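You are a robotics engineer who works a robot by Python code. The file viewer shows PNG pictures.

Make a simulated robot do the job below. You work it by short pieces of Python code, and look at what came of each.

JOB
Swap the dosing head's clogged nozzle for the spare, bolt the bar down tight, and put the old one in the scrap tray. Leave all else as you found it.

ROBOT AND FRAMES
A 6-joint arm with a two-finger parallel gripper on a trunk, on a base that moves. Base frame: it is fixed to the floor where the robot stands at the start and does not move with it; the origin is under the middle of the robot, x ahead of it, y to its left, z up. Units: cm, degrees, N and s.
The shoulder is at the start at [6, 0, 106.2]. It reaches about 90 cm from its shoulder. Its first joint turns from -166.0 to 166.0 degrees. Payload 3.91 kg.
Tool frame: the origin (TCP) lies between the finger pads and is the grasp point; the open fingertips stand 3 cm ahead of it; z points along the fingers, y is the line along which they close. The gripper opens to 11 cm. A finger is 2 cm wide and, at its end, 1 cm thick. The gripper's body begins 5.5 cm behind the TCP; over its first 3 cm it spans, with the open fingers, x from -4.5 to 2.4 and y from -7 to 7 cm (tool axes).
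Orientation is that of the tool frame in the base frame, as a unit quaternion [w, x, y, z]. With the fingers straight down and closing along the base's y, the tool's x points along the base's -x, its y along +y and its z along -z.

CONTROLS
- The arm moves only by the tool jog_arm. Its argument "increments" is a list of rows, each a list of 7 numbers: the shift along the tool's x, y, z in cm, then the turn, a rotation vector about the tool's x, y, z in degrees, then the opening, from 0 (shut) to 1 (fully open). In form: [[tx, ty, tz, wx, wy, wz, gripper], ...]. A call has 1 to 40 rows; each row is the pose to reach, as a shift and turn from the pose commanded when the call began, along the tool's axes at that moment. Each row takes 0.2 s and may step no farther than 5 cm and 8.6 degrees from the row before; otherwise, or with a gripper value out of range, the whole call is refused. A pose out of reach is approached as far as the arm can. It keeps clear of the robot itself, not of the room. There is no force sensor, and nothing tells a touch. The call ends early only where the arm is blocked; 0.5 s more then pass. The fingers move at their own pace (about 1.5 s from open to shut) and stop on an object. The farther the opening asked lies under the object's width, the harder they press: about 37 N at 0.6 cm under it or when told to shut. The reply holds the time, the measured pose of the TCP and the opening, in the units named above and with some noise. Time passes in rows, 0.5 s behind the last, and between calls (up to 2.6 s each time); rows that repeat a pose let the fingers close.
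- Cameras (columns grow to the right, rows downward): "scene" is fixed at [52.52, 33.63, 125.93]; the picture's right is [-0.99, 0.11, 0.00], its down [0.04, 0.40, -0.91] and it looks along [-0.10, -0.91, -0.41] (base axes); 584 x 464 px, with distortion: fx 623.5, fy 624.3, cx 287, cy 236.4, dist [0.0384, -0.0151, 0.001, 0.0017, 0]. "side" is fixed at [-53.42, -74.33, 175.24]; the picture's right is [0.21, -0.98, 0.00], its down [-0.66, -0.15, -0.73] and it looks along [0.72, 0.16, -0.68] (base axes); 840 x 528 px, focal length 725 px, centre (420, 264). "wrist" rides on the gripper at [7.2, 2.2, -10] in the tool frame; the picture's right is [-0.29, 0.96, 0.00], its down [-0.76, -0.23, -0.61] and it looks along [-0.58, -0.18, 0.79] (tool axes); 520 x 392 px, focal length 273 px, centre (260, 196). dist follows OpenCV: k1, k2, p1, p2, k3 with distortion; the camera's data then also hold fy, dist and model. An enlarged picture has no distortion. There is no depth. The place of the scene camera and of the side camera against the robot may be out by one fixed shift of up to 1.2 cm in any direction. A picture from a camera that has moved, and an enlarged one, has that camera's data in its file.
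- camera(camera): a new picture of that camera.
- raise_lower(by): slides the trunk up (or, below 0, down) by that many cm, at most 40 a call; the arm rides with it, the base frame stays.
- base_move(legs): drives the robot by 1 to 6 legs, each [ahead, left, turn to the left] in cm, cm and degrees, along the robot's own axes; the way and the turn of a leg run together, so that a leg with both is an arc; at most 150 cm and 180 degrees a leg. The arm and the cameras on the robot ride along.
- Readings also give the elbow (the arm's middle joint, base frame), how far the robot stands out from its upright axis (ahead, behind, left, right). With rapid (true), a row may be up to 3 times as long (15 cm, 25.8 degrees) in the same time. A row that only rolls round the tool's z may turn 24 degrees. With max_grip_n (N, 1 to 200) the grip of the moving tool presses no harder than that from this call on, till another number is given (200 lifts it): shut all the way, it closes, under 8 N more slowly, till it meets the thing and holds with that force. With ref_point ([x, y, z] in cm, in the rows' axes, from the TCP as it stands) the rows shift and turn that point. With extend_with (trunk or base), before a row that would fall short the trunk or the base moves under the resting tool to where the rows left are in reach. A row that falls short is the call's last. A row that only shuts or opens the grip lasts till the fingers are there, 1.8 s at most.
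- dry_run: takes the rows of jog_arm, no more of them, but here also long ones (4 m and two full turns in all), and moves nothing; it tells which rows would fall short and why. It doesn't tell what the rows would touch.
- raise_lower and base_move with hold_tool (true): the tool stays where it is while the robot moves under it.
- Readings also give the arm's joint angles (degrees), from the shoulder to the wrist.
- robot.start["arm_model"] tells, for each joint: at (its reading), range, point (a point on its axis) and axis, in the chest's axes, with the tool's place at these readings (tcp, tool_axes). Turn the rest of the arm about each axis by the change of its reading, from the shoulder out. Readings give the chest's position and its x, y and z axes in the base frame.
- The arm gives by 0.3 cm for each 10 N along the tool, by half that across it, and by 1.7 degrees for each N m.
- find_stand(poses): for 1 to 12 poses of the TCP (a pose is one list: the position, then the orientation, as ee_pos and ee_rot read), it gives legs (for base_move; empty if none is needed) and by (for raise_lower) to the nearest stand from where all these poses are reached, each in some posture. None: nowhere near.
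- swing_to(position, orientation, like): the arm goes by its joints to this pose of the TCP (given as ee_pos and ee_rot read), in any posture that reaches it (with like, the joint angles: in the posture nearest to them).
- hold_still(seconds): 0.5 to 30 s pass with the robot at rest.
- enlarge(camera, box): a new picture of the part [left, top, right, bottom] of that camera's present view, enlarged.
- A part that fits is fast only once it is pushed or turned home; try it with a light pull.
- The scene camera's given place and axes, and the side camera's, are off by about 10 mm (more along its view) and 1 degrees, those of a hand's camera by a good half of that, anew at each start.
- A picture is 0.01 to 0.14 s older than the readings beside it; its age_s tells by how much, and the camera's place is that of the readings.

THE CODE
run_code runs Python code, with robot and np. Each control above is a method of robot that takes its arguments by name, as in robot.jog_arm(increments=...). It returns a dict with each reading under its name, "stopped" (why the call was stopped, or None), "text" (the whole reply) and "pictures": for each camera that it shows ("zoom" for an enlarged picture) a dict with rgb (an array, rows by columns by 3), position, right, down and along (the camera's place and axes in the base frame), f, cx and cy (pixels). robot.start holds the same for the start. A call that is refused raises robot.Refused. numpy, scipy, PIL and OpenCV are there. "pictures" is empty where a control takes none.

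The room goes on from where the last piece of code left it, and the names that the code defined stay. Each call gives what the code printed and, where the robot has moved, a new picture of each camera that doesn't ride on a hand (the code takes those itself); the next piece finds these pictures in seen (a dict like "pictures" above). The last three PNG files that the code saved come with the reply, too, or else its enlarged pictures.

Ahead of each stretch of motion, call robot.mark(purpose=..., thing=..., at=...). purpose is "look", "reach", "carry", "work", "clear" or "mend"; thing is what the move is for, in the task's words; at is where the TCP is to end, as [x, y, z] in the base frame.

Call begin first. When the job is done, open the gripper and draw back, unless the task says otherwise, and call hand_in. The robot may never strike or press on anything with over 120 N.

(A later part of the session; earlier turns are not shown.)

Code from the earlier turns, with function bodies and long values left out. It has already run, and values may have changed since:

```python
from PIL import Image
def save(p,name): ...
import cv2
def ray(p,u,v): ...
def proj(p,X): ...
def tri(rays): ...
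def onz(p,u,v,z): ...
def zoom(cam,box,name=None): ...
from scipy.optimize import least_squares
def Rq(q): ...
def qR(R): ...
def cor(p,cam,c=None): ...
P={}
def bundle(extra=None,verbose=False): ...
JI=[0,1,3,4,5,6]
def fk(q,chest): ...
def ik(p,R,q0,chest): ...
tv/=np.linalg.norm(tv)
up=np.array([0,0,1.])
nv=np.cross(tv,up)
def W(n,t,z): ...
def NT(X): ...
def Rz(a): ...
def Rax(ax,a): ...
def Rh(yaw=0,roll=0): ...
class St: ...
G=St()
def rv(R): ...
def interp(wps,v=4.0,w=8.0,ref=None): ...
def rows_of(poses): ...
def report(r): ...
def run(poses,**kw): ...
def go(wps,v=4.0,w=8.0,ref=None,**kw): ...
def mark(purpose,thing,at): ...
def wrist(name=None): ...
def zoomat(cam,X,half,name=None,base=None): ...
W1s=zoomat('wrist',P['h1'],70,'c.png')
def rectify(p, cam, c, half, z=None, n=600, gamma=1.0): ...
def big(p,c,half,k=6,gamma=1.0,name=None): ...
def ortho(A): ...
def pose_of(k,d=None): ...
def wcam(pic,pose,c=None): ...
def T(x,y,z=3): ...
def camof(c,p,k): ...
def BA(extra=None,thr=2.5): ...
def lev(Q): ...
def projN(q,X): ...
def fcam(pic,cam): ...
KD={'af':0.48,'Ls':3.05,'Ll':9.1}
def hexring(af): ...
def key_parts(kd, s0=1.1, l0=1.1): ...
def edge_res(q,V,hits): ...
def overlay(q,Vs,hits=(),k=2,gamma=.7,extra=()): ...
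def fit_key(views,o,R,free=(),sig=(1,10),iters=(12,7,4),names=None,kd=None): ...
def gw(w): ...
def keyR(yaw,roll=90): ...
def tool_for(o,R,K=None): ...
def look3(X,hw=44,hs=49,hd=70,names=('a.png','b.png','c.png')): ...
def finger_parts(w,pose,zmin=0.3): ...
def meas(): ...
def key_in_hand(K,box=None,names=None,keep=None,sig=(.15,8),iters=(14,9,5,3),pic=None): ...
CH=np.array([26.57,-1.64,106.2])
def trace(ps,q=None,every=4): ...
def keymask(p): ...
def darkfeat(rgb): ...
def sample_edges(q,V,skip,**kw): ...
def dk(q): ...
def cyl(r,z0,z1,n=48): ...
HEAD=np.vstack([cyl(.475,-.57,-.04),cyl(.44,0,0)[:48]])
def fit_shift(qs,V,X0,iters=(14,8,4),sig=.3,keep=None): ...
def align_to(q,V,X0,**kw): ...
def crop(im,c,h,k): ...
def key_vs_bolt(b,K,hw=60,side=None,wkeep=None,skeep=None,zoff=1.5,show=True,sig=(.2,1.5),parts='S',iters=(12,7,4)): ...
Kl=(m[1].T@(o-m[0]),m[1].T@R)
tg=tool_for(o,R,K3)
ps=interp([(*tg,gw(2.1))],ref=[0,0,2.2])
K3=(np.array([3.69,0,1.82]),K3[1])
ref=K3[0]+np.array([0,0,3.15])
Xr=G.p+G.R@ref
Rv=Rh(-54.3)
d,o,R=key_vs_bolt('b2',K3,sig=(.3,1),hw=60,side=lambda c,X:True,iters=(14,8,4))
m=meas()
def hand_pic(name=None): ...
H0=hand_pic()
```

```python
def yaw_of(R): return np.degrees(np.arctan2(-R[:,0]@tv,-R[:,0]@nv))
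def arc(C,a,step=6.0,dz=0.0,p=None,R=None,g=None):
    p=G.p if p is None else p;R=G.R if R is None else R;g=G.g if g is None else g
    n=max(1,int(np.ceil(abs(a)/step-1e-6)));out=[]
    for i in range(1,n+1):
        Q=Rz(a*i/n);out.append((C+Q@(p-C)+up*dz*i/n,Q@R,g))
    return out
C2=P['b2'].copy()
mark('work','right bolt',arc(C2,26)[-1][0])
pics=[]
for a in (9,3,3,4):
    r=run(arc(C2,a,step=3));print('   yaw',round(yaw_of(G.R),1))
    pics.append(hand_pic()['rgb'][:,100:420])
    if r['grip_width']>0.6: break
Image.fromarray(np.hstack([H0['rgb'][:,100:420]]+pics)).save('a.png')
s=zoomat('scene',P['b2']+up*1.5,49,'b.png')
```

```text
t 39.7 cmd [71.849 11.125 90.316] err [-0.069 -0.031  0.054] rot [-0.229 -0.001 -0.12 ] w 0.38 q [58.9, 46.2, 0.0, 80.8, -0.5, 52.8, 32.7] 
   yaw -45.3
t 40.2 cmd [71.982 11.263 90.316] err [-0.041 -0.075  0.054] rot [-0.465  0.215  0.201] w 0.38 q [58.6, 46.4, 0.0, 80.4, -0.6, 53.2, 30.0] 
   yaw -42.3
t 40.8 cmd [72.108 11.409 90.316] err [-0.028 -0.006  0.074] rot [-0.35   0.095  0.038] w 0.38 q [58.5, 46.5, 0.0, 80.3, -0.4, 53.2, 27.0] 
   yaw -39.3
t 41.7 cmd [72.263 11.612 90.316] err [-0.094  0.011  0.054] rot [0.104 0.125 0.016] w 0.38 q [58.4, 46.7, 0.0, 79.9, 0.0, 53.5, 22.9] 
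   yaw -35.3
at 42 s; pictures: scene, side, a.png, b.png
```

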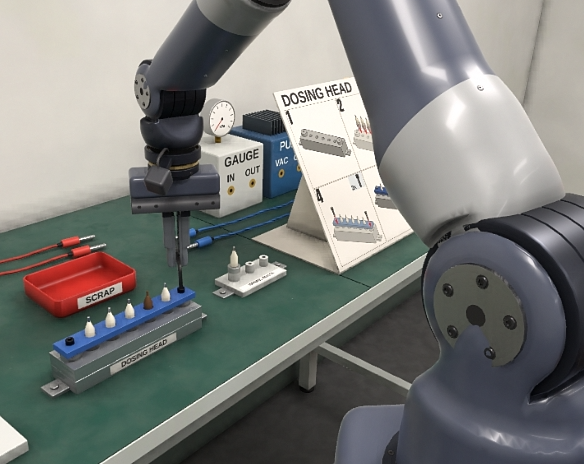

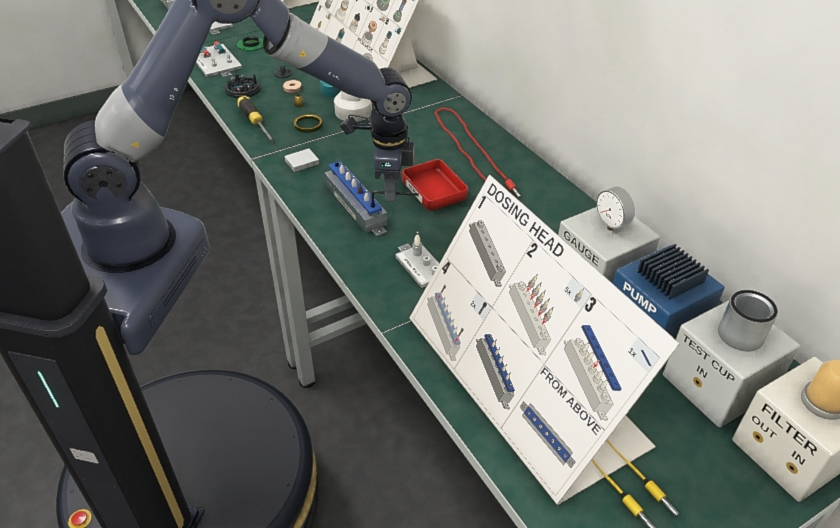

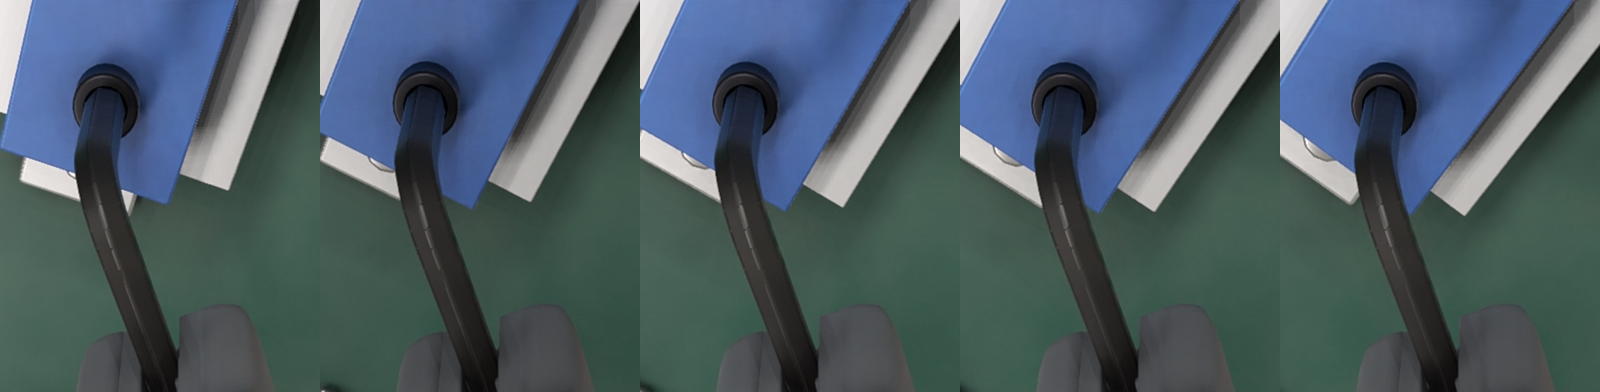

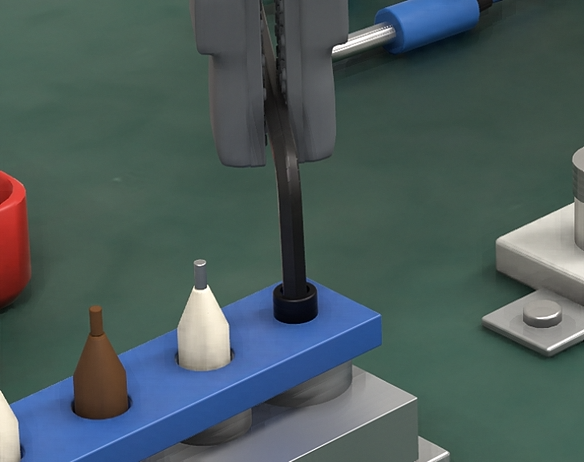

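```python
def defl():
    q=np.array(G.r['joint angles']);qi,e=ik(G.p,G.R,q,CH);p,R=fk(q,CH)
    return np.round(q-qi,2)[JI],NT(rv(R@G.R.T))
mark('work','right bolt',arc(C2,85)[-1][0])
pics=[]
for a in (12,18,55):
    r=run(arc(C2,a,step=6));print('   yaw',round(yaw_of(G.R),1),*defl())
    pics.append(hand_pic()['rgb'][:,100:420])
    if r['grip_width']>0.6: break
Image.fromarray(np.hstack([H0['rgb'][:,100:420]]+pics)).save('a.png')
s=zoomat('scene',P['b2']+up*1.5,49,'b.png')
s=zoomat('side',P['b2']+up*1.5,50,'c.png')
```

```text
t 42.4 cmd [72.639 12.28  90.316] err [-0.078  0.076  0.144] rot [-0.315 -0.18   0.125] w 0.38 q [57.4, 46.8, 0.0, 79.7, -0.4, 53.4, 12.1] 
   yaw -23.3 [ 0.06 -0.22  0.16 -0.42 -0.06  0.36] [-0.356 -0.046 -0.172]
t 43.3 cmd [72.925 13.392 90.316] err [ 0.104 -0.039  0.084] rot [-0.226  0.283  0.168] w 0.38 q [56.2, 47.1, 0.0, 79.1, -0.3, 54.0, -4.9] 
   yaw -5.3 [ 0.18 -0.   -0.27 -0.32  0.46  0.05] [-0.224  0.229 -0.033]
t 45.6 cmd [71.65  16.53  90.316] err [-0.058 -0.008  0.054] rot [-0.146 -0.332 -0.122] w 0.38 q [52.9, 44.9, 0.0, 83.5, -0.1, 51.3, -56.4] 
   yaw 49.7 [ 0.29 -0.21  0.2  -0.13 -0.31  0.14] [-0.136 -0.3   -0.347]
at 46 s; pictures: scene, side, a.png, b.png, c.png
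```

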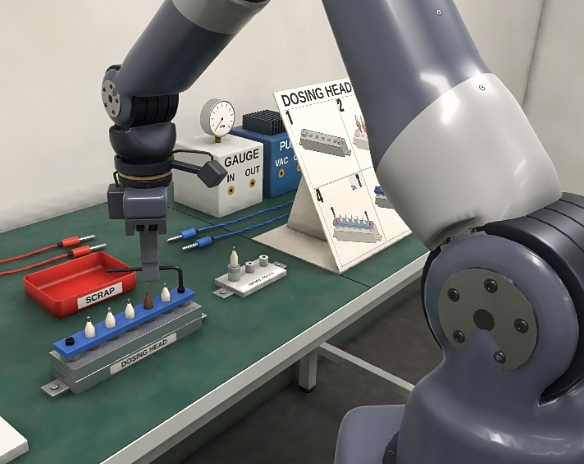

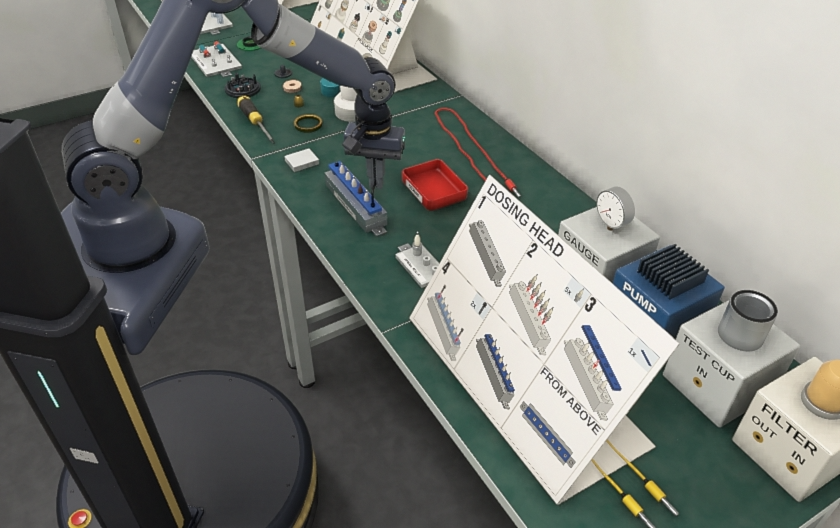

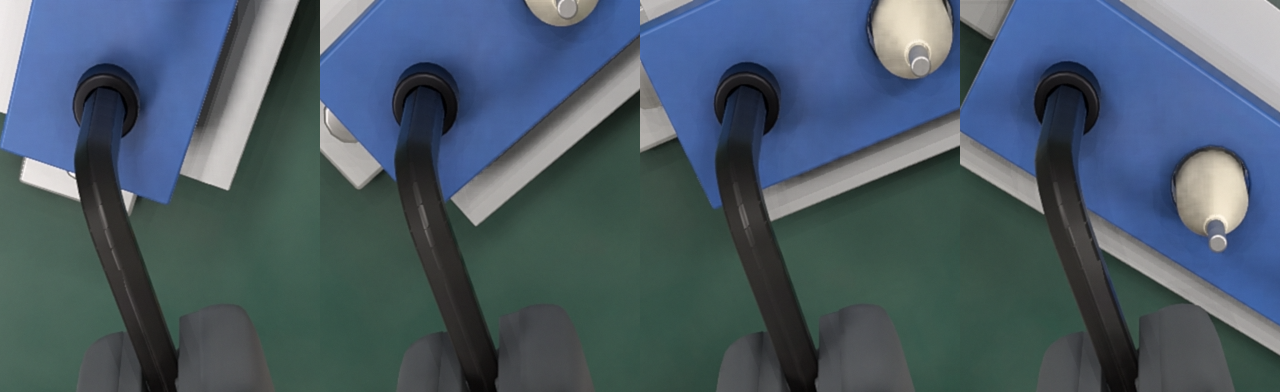

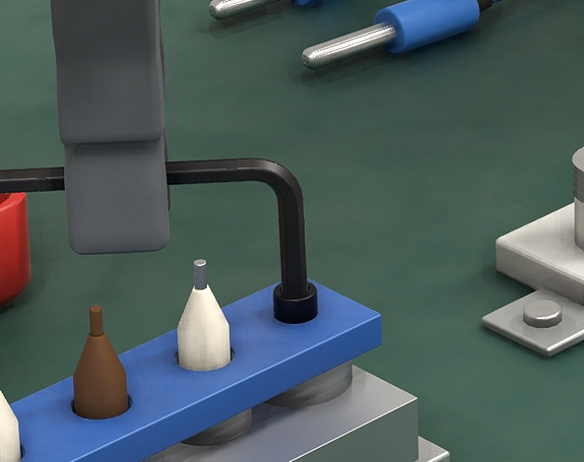

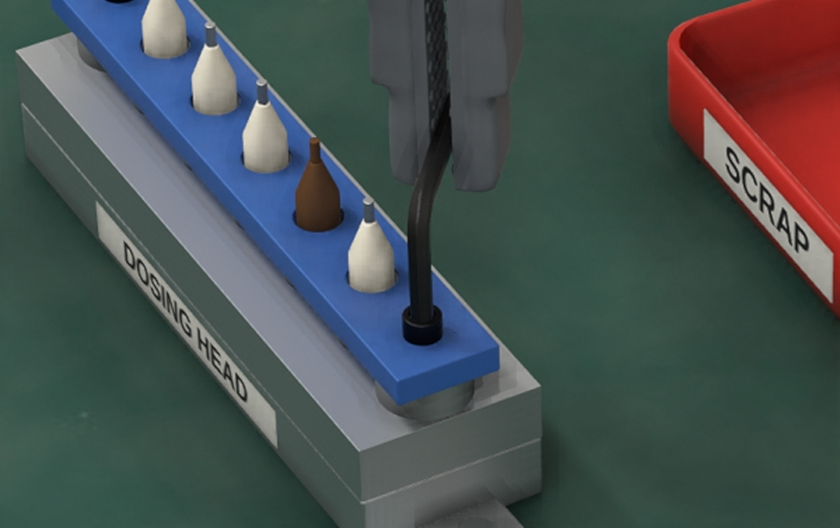

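```python
sb=zoomat('scene',P['b2']+up*1.5,49)
a=G.L[2]
print(a['cx'],sb['cx'],a['cy'],sb['cy'])
Image.fromarray(np.hstack([big(a,(296,300),40,7,.6),big(sb,(296,300),40,7,.6)])).save('a.png')
for p in (a,sb):
    g=p['rgb'].astype(float).max(2)
    print(np.round(g[305:330,291:301].mean(1)))
```

```text
925.6 925.6 -14.7 -14.7
[ 25.  26.  25.  25.  24.  23.  22.  21.  20.  19.  18.  16.  15.  13.
  13.  13.  14.  15.  45. 142. 148. 149. 154. 156. 162.]
[ 26.  26.  25.  24.  25.  23.  23.  22.  21.  18.  17.  16.  16.  14.
  13.  13.  14.  15.  56. 139. 141. 143. 148. 151. 158.]
at 46 s; pictures: a.png
```

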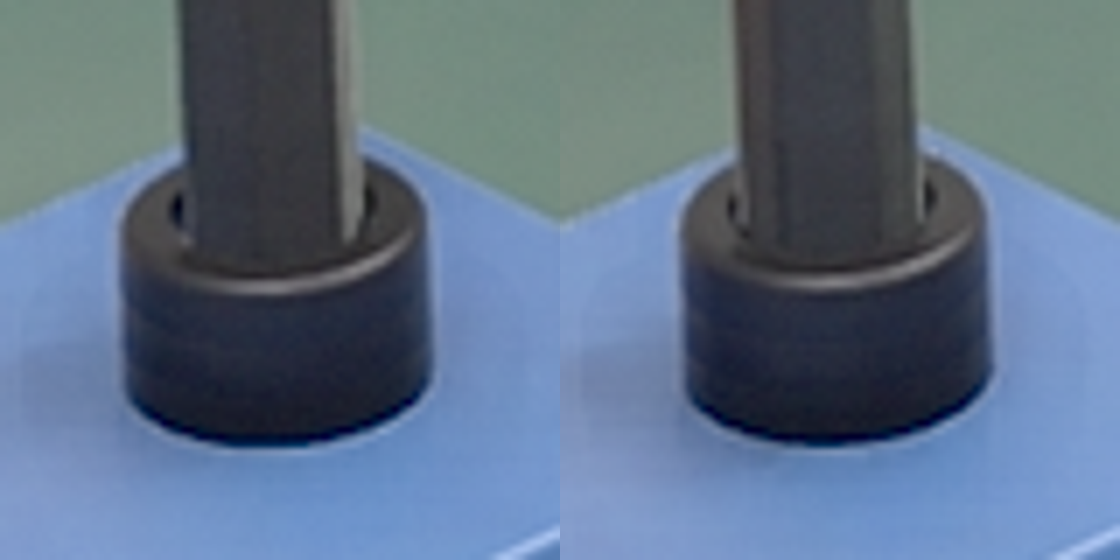

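```python
K3=(G.R.T@(P['b2']+up*(3.3-0.32)-G.p),K3[1]);print(K3[0])
def keypose(B,h,yaw): return tool_for(B+up*(h+KD['Ls']),keyR(yaw),K3)
mark('carry','hex key',keypose(P['b1'],.15,5.5)[0])
r=go([(G.p+up*.8,None,0,.5),(*keypose(P['b2']+tv*1.5+nv*.5,2.6,44),0,1.5)])
def socket_pic(b,name='a.png',B=None):
    m=meas();B=P[b] if B is None else B;c=projN(wcam(wrist(),m),B)[0];c=np.clip(c,[44,33.2],[476,358])
    z=zoom('wrist',[float(c[0]-44),float(c[1]-33.2),float(c[0]+44),float(c[1]+33.2)])
    im=rectify(wcam(z,m),None,B,0.75,n=600,gamma=.45)
    if name: Image.fromarray(im).save(name)
    return im
socket_pic('b2');hand_pic('b.png');s=zoomat('scene',P['b2']+up*1.5,49,'c.png')
```

```text
[3.668 0.006 1.704]
t 47.4 cmd [72.416 17.78  93.236] err [-0.149  0.01   0.034] rot [-0.243 -0.081 -0.153] w 0.38 q [51.3, 42.7, 0.0, 81.1, -0.1, 56.1, -49.1]
at 47 s; pictures: scene, side, a.png, b.png, c.png
```

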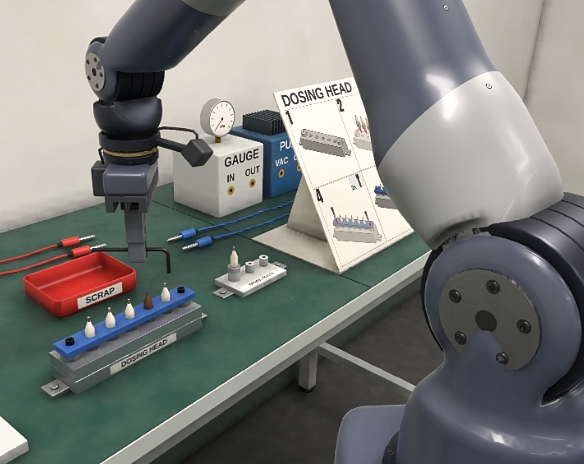

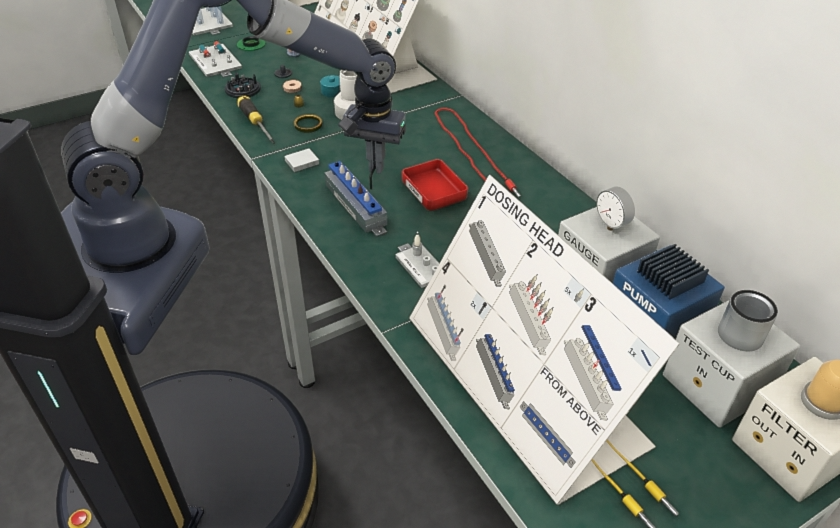

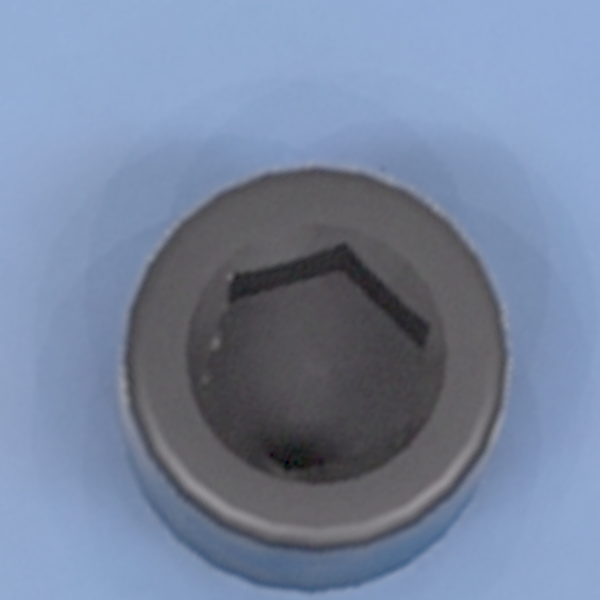

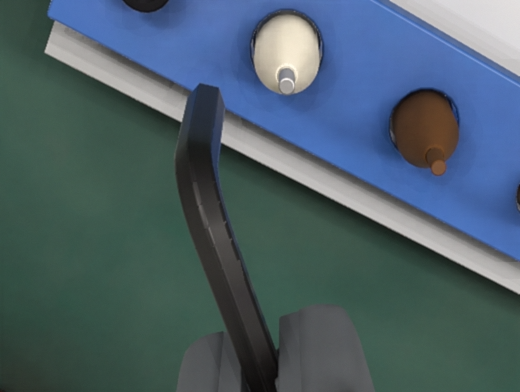

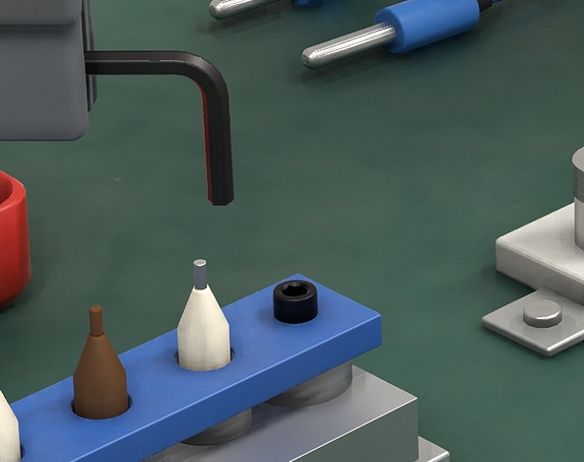

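```python
r=go([(*keypose(P['b1']-tv*1.5+nv*.3,2.6,10),0,3.5),(*keypose(P['b1'],1.2,5.5),0,1.5),(*keypose(P['b1'],.17,5.5),0,.5)])
d,o,R=key_vs_bolt('b1',K3,sig=(.3,.3),hw=50,side=lambda c,X:True,iters=(14,8,4))
```

```text
t 49.7 cmd [72.998 30.411 90.81 ] err [ 0.008 -0.072 -0.09 ] rot [ 0.05  -0.103  0.054] w 0.38 q [36.8, 46.5, 0.0, 79.3, 0.1, 54.0, 3.6] 
med res 0.23710959511634222 51 {'af': 0.47, 'Ls': 3.3, 'Ll': 9.15}
shifts [array([-0.004, -0.049,  0.005]), array([0.019, 0.03 , 0.004]), array([0.009, 0.03 , 0.044])]
tip-bolt [ 0.099 -0.071 -0.313] S [ 0.002  0.    -1.   ] yaw 5.5
at 50 s; pictures: scene, side, a.png
```

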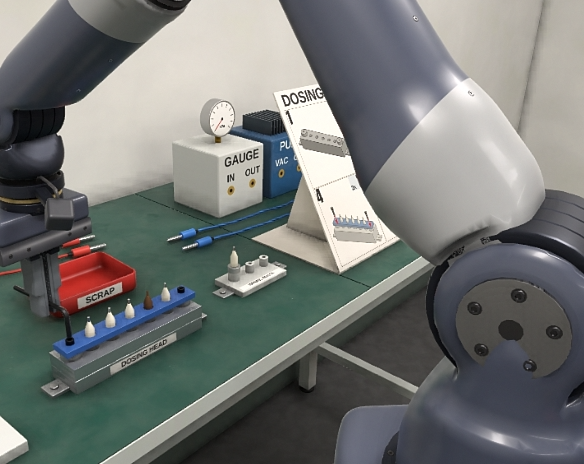

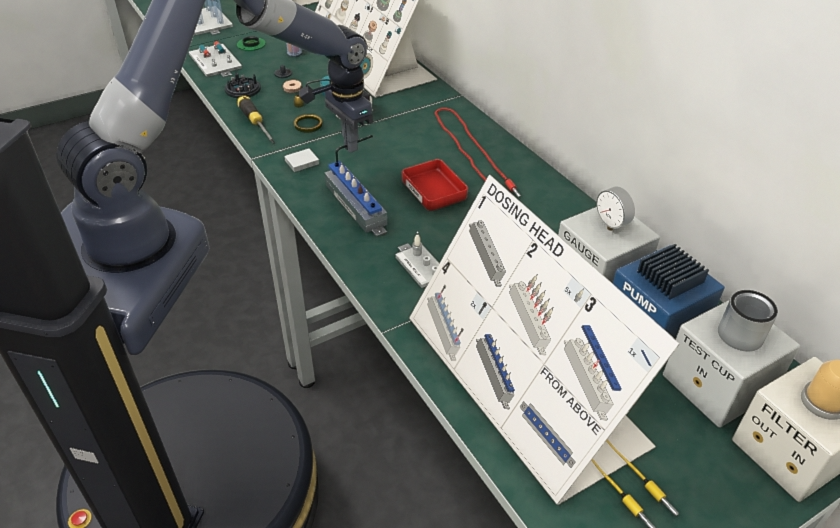

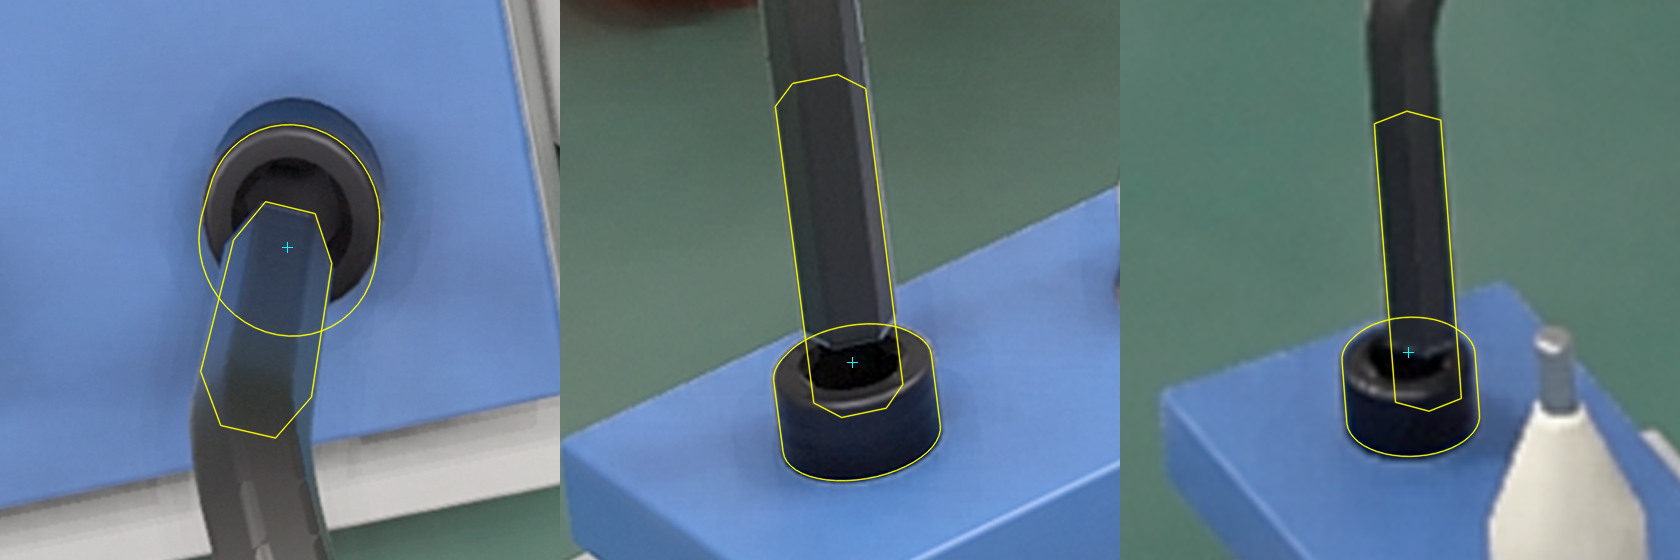

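```python
def kvb(B,K=None,show='a.png',hguess=None):
    K=K or K3;B=P[B] if isinstance(B,str) else B
    o0=G.p+G.R@K[0];R_=G.R@K[1];V0=o0+key_parts(KD)['S']@R_.T
    qs=[];
    for cam,h in(('scene',49),('side',70)):
        q=dk(fcam(zoomat(cam,B+up*1.5,h),cam));hull=cv2.convexHull(projN(q,V0).astype('f4'))
        q,d=align_to(q,HEAD,B,keep=lambda c,X:cv2.pointPolygonTest(hull,(float(c[0]),float(c[1])),True)<-10,iters=(6,4,3));qs.append(q)
    x=np.zeros(3)
    for rng in(9,6,3):
        Hs=[]
        for q in qs:
            hull=cv2.convexHull(projN(q,HEAD+B).astype('f4'))
            Hs.append((q,sample_edges(q,V0+x,lambda a,b:(a<6)==(b<6),rng=rng,step=3,keep=lambda c,X:cv2.pointPolygonTest(hull,(float(c[0]),float(c[1])),True)<-4 and X[2]<B[2]+1.5)))
        x=least_squares(lambda x:np.concatenate([edge_res(q,V0+x,h) for q,h in Hs]+[x/[.3,.3,.002]]),x,loss='cauchy').x
    tip=o0+R_[:,0]*KD['Ls']+x;print('tip-bolt',NT(tip-B),[len(h) for q,h in Hs])
    ims=[]
    for q in qs:
        sc=q['f']/np.linalg.norm(B-q['position']);k=max(2,int(round(170/sc)))
        ims.append(crop(overlay(q,[V0+x,HEAD+B],k=k,extra=[B]),projN(q,B+up*.5)[0],196,k))
    ims.append((255*(hand_pic()['rgb'][:,50:442]/255.)**.6).astype('u1'))
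    if show: Image.fromarray(np.hstack(ims)).save(show)
    return tip-B
mark('work','left bolt',G.p+W(-.09,.065,-.5))
r=go([(G.p+W(-.09,.065,-.06),None,0,.5)])
d=kvb('b1')
```

```text
t 50.3 cmd [72.908 30.476 90.75 ] err [-0.095  0.009  0.08 ] rot [ 0.099 -0.207  0.054] w 0.38 q [36.7, 46.4, 0.0, 79.6, 0.1, 53.8, 3.7] 
tip-bolt [ 0.046 -0.039  0.11 ] [37, 17]
at 50 s; pictures: scene, side, a.png
```

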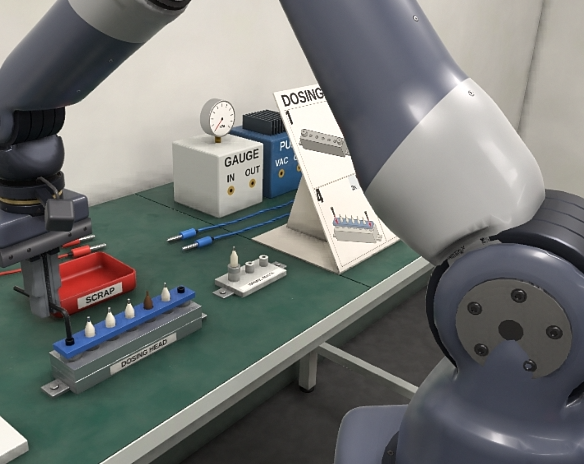

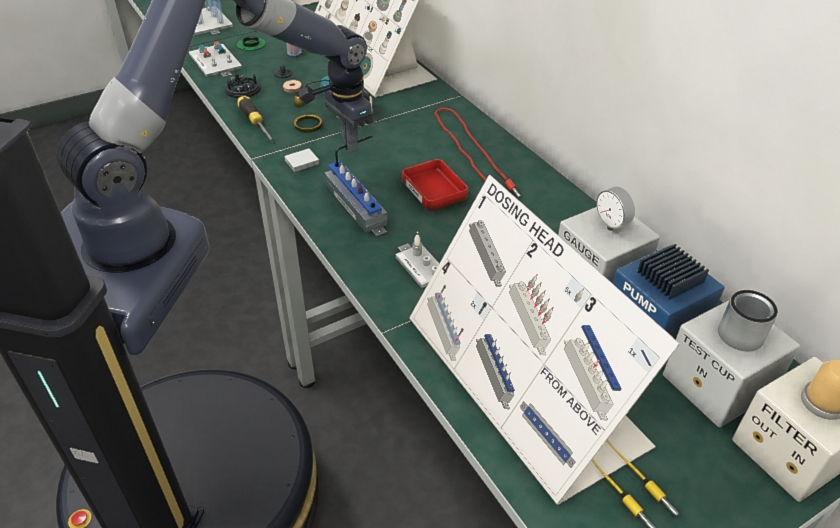

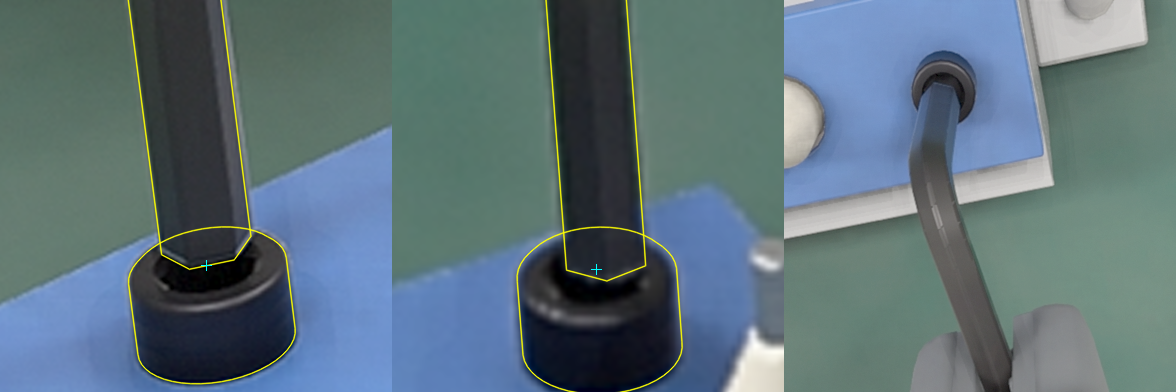

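```python
r=go([(G.p+W(-.045,.038,-.06),None,0,.5),(G.p+W(-.045,.038,-.46),None,0,.2)])
d=kvb('b1');print(*defl())
s=zoomat('scene',P['b1']+up*1.5,49,'b.png')
```

```text
t 51.2 cmd [72.863 30.514 90.29 ] err [ 0.015 -0.149 -0.02 ] rot [ 0.05  -0.103  0.054] w 0.38 q [36.6, 46.8, 0.0, 79.7, 0.1, 53.3, 3.8] 
tip-bolt [ 0.016  0.017 -0.35 ] [36, 16]
[ 0.38 -0.13 -0.05  0.07 -0.02 -0.26] [ 0.088 -0.195 -0.169]
at 51 s; pictures: scene, side, a.png, b.png
```

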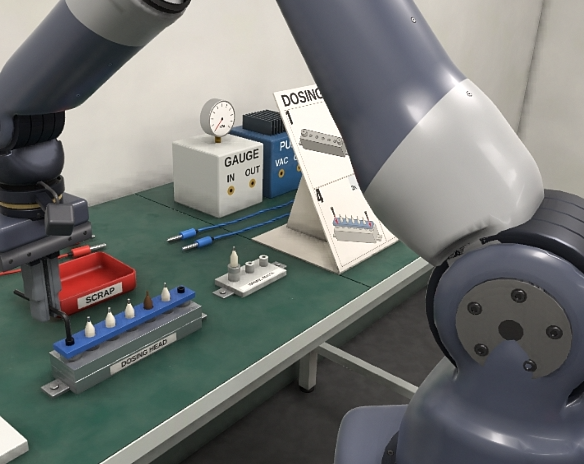

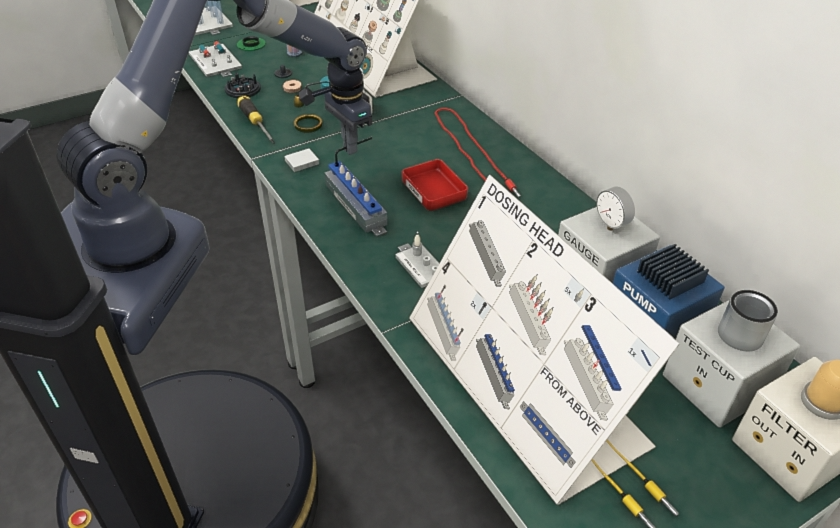

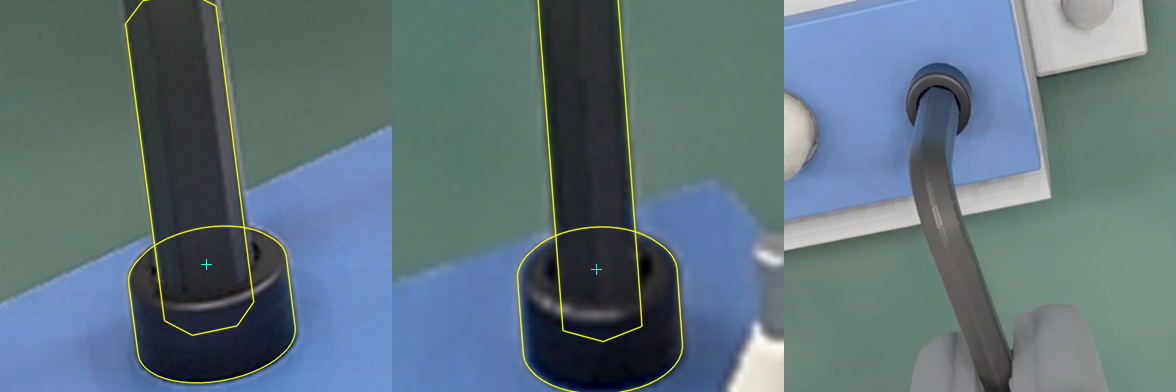

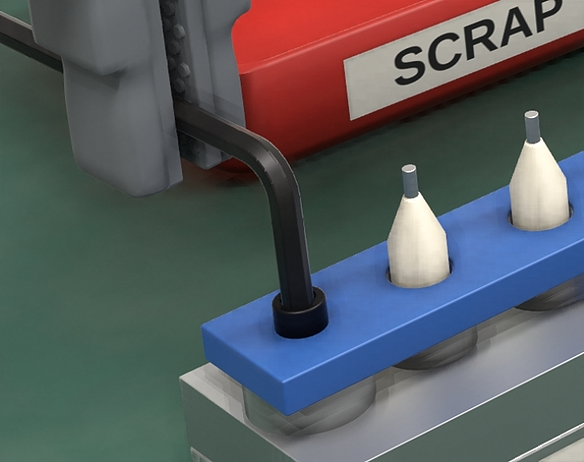

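```python
def turn(Cend,a,step=6.0,dz=0.0,blend=30.,K=None):
    K=K or K3;C=G.p+G.R@K[0];ps=arc(C,a,step,dz);n=len(ps);dC=(Cend-C)*[1,1,0]
    return [(p+dC*min(1,abs(a)*(i+1)/n/blend),R,g) for i,(p,R,g) in enumerate(ps)]
C1=P['b1']+W(-.075,.055,0)
ps=turn(C1,120,step=6)
mark('work','left bolt',ps[-1][0])
r=run(ps[:2]);print(*defl());a=hand_pic()['rgb']
r=run(ps[2:]);print(*defl());b=hand_pic()['rgb']
Image.fromarray(np.hstack([a,b])).save('a.png')
s=zoomat('scene',P['b1']+up*1.5,49,'b.png')
```

```text
t 52.0 cmd [72.735 31.247 90.29 ] err [0.066 0.058 0.18 ] rot [-0.135 -0.218 -0.306] w 0.38 q [35.7, 46.7, 0.0, 79.9, -0.1, 53.0, -6.9] 
[ 0.34 -0.23  0.15 -0.13 -0.33  0.19] [-0.031 -0.419 -0.45 ]
t 55.9 cmd [67.146 33.11  90.29 ] err [-0.105  0.017  0.   ] rot [ 0.237  0.097 -0.006] w 0.38 q [32.2, 41.1, 0.0, 91.1, 0.3, 47.8, -111.8] 
[ 0.5  -0.14  0.18  0.26 -0.04 -0.37] [ 0.192  0.042 -0.311]
at 56 s; pictures: scene, side, a.png, b.png
```

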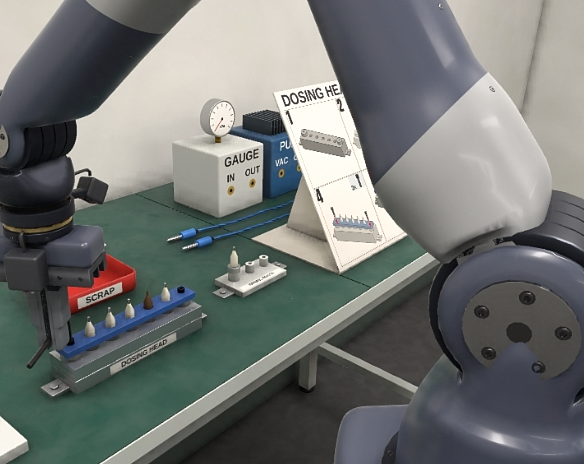

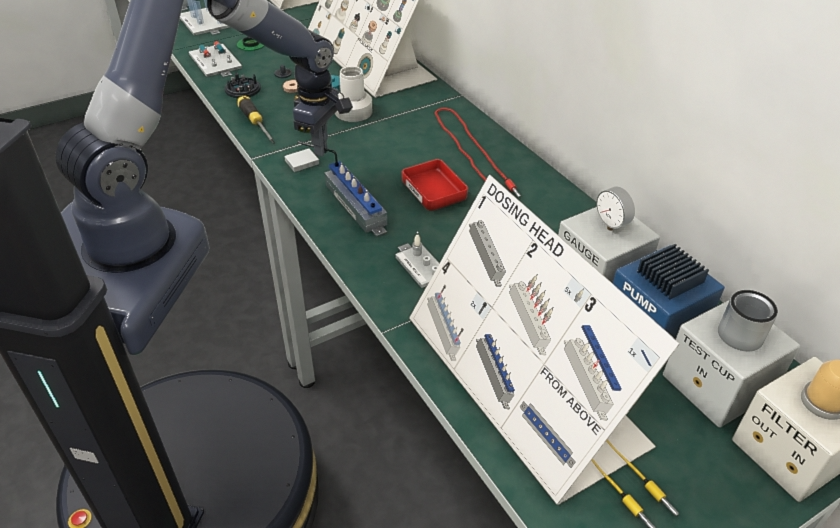

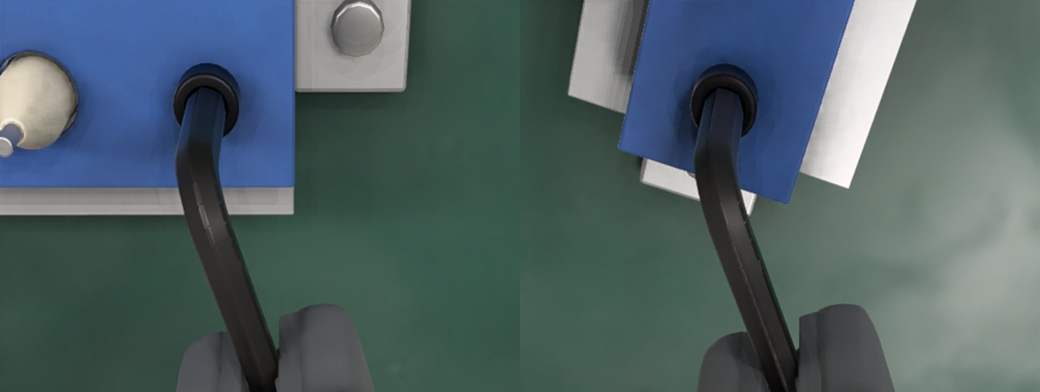

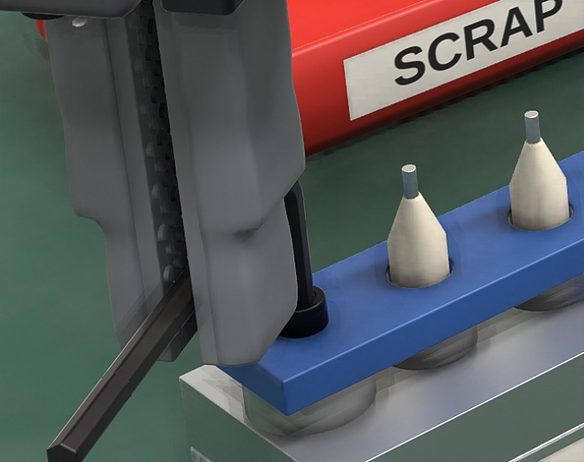

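```python
def disc(r): return cyl(r,0,0)[:48]
def fit_disc(q,X0,r0,iters=(5,4,3),keep=None):
    x=np.array([0,0,0,r0]);u=X0-q['position'];u/=np.linalg.norm(u)
    for rng in iters:
        h=sample_edges(q,disc(x[3])+X0+x[:3],lambda a,b:False,rng=rng,step=1,keep=keep)
        x=least_squares(lambda x:np.r_[edge_res(q,disc(x[3])+X0+x[:3],h),x[:3]@u/.001],x,loss='cauchy').x
    return x[:3],x[3]
SH={};ims=[]
for hn in('h1','h2'):
  for cam,h in(('scene',49),('side',70)):
    q=fcam(zoomat(cam,P[hn]+up*1.5,h),cam);d,rr=fit_disc(q,P[hn],.31);SH[hn,cam]=d;print(hn,cam,NT(d),rr)
    sc=q['f']/np.linalg.norm(P[hn]-q['position']);k=int(round(200/sc));ims.append(crop(overlay(q,[disc(rr)+P[hn]+d],k=k,gamma=1),projN(q,P[hn])[0],180,k))
q=wcam(W1s,pose_of('1'));print(fit_disc(q,P['h1'],.31))
Image.fromarray(np.hstack(ims)).save('a.png')
```

```text
h1 scene [-0.006  0.008 -0.019] 0.30758357060306035
h1 side [-0.016  0.001 -0.009] 0.30490021235573617
h2 scene [-0.002  0.012 -0.022] 0.3085005679946276
h2 side [-0.015  0.002 -0.007] 0.30614023879124674
(array([-0.011, -0.001,  0.002]), np.float64(0.3075220451777192))
at 56 s; pictures: a.png
```

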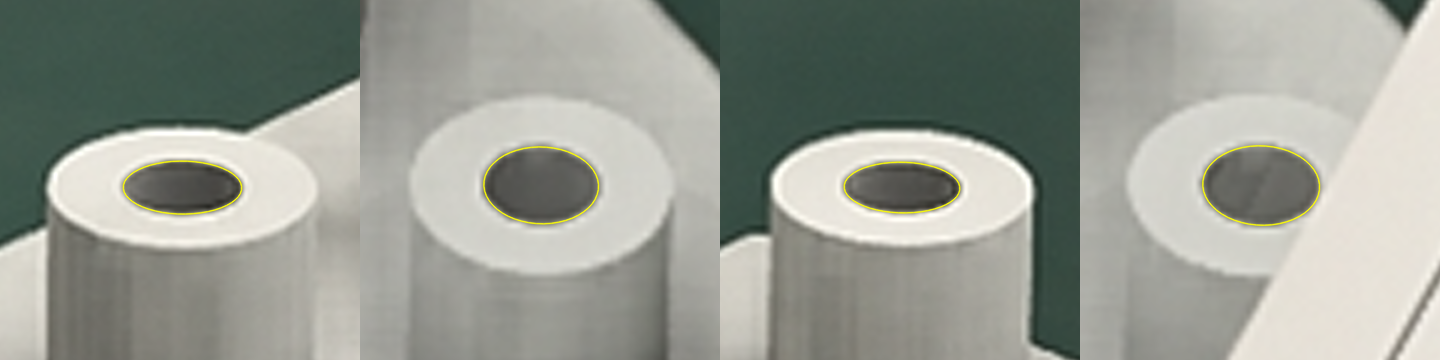

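```python
tg=keypose(P['h1'],.25,5)
mark('carry','hex key',keypose(P['h1'],-1.2,5)[0])
ps=interp([(G.p+up*.8,None,0,.5),(*keypose(P['b1']+nv*.8,2.8,115),0,1.5),(*keypose(W(72.5,2,85.6),2.6,15),0,3.5),(*keypose(P['h1']+nv*0,4.8,5),0,2),(*keypose(P['h1'],1.2,5),0,2),(*tg,0,.5)])
print(len(ps),[NT(p+R@(K3[0]+[0,0,3.3])) for p,R,g in ps[-8:]])
r=run(ps)
def kvh(hn,show='a.png',K=None):
    K=K or K3;B=P[hn];o0=G.p+G.R@K[0];R_=G.R@K[1];V0=o0+key_parts(KD)['S']@R_.T;qs=[]
    for cam,h in(('scene',49),('side',70)):
        q=dk(fcam(zoomat(cam,B+up*1.5,h),cam));q['position']=q['position']-SH[hn,cam];qs.append(q)
    x=np.zeros(3)
    for rng in(9,6,3):
        Hs=[(q,sample_edges(q,V0+x,lambda a,b:(a<6)==(b<6),rng=rng,step=3,keep=lambda c,X:B[2]+.35<X[2]<B[2]+1.8)) for q in qs]
        x=least_squares(lambda x:np.concatenate([edge_res(q,V0+x,h) for q,h in Hs]+[x/[.3,.3,.002]]),x,loss='cauchy').x
    tip=o0+R_[:,0]*KD['Ls']+x;print('tip-hole',NT(tip-B),[len(h) for q,h in Hs]);ims=[]
    for q in qs:
        sc=q['f']/np.linalg.norm(B-q['position']);k=max(2,int(round(170/sc)))
        ims.append(crop(overlay(q,[V0+x,disc(.31)+B],k=k,extra=[B]),projN(q,B+up*.5)[0],196,k))
    ims.append((255*(hand_pic()['rgb'][:,50:442]/255.)**.6).astype('u1'))
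    if show: Image.fromarray(np.hstack(ims)).save(show)
    return tip-B
d=kvh('h1')
```

```text
24 [array([72.5,  2. , 88.2]), array([72.325,  0.49 , 87.867]), array([72.161, -1.018, 87.535]), array([72.01 , -2.524, 87.202]), array([72.01 , -2.524, 85.402]), array([72.01 , -2.524, 83.602]), array([72.01 , -2.524, 83.127]), array([72.01 , -2.524, 82.652])]
t 61.6 cmd [75.665 -2.211 87.655] err [0.005 0.007 0.245] rot [ 0.098 -0.207 -0.063] w 0.38 q [71.3, 58.6, 0.0, 61.2, 0.0, 59.8, -30.2] 
tip-hole [0.021 0.019 0.25 ] [34, 22]
at 62 s; pictures: scene, side, a.png
```

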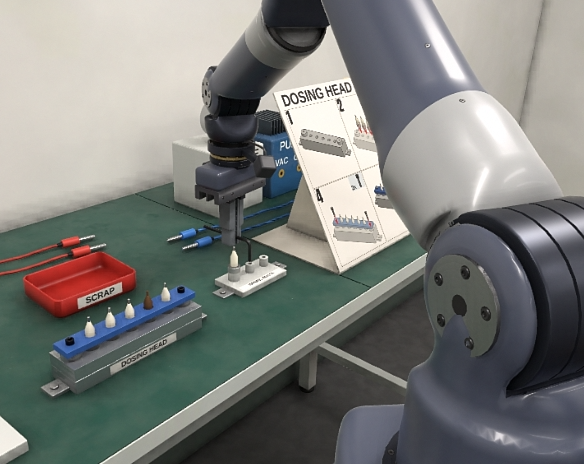

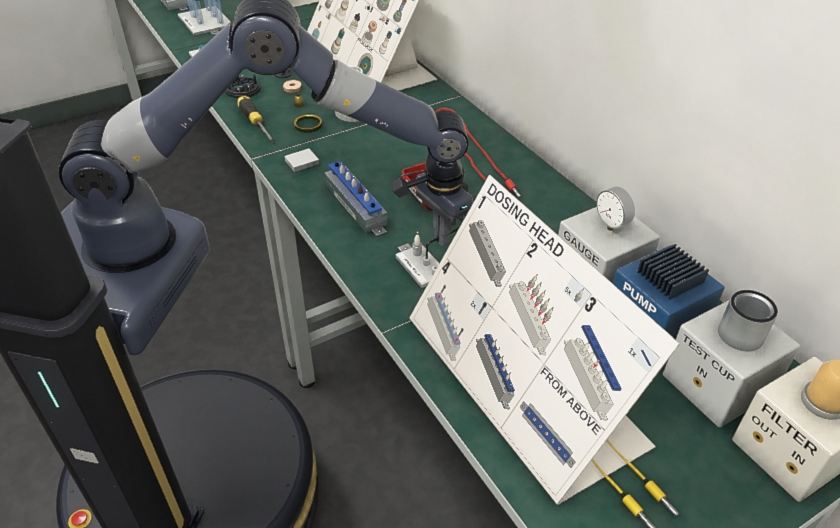

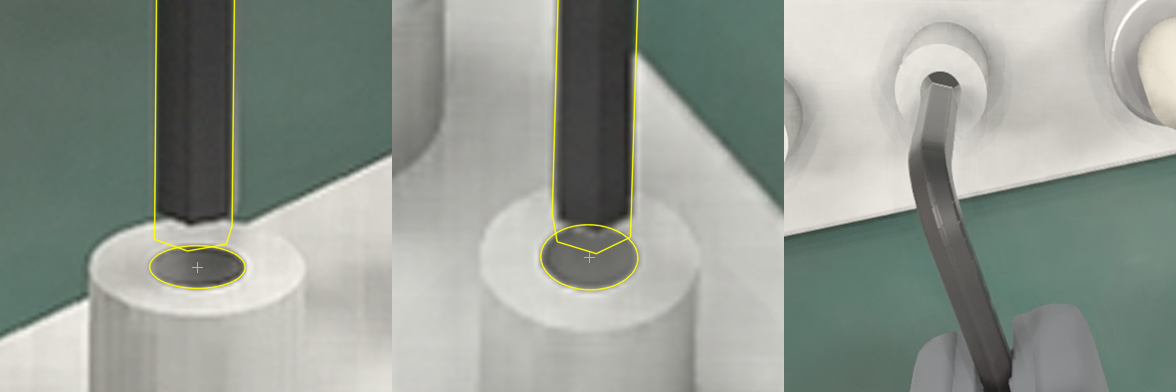

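```python
r=go([(G.p+W(-.03,-.01,-.3),None,0,.3),(G.p+W(-.03,-.01,-.7),None,0,.2)])
d=kvh('h1');print(*defl())
```

```text
t 63.0 cmd [75.635 -2.221 86.955] err [-0.071  0.008  0.155] rot [ 0.256 -0.005 -0.063] w 0.38 q [71.3, 59.6, 0.0, 60.9, 0.1, 59.6, -30.4] 
tip-hole [-0.013  0.056 -0.45 ] [32, 22]
[ 0.22 -0.09 -0.11  0.08  0.28 -0.1 ] [ 0.1    0.041 -0.16 ]
at 63 s; pictures: scene, side, a.png
```

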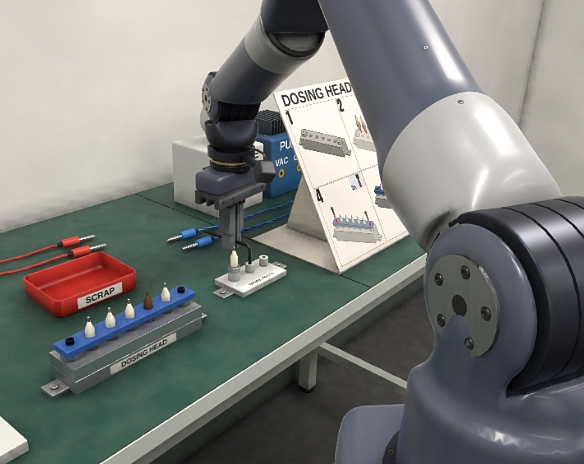

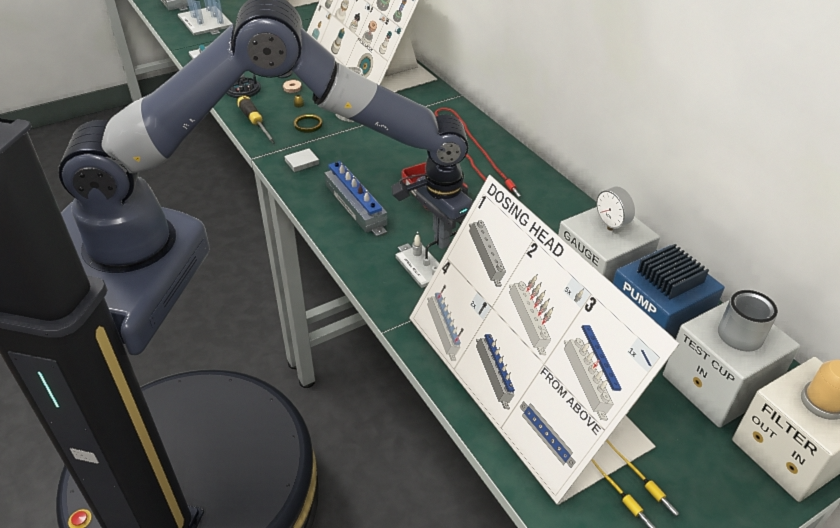

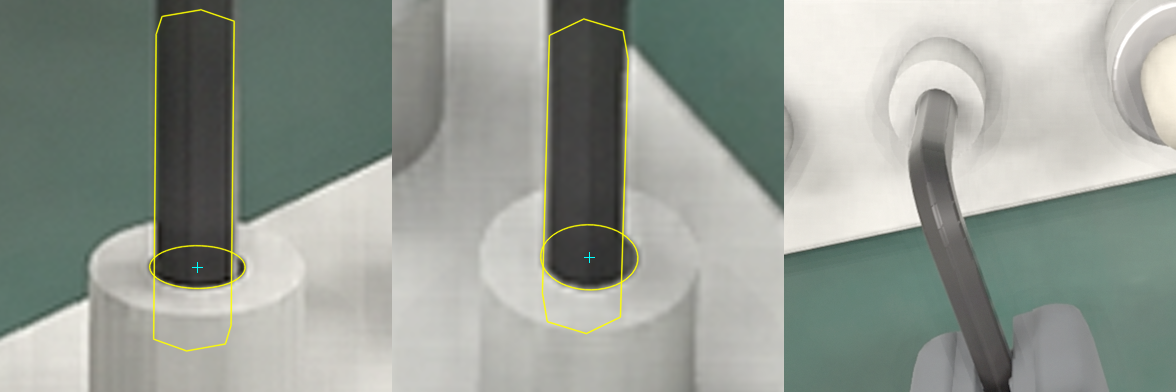

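```python
r=go([(G.p+W(.01,-.01,-1.0),None,0,.35)]);print(*defl())
a=hand_pic()['rgb'];PARK=(G.p.copy(),G.R.copy())
mark('clear','hex key',G.p+up*4)
r=go([(None,None,gw(1.6))])
b=hand_pic()['rgb'];Image.fromarray(np.hstack([a,b])).save('a.png')
s=zoomat('scene',P['h1']+up*1.5,49,'b.png');s=zoomat('side',P['h1']+up*1.5,50,'c.png')
```

```text
t 63.8 cmd [75.645 -2.231 85.955] err [-0.031 -0.03   0.165] rot [ 0.463  0.093 -0.063] w 0.38 q [71.5, 60.6, 0.0, 60.8, 0.3, 58.8, -30.5] 
[ 0.41 -0.1  -0.21  0.28  0.48 -0.19] [ 0.297  0.057 -0.366]
t 64.4 cmd [75.645 -2.231 85.955] err [-0.129 -0.088  0.095] rot [ 0.    0.   -0.17] w 1.61 q [71.4, 60.4, 0.0, 61.2, 0.1, 58.1, -30.3]
at 64 s; pictures: scene, side, a.png, b.png, c.png
```

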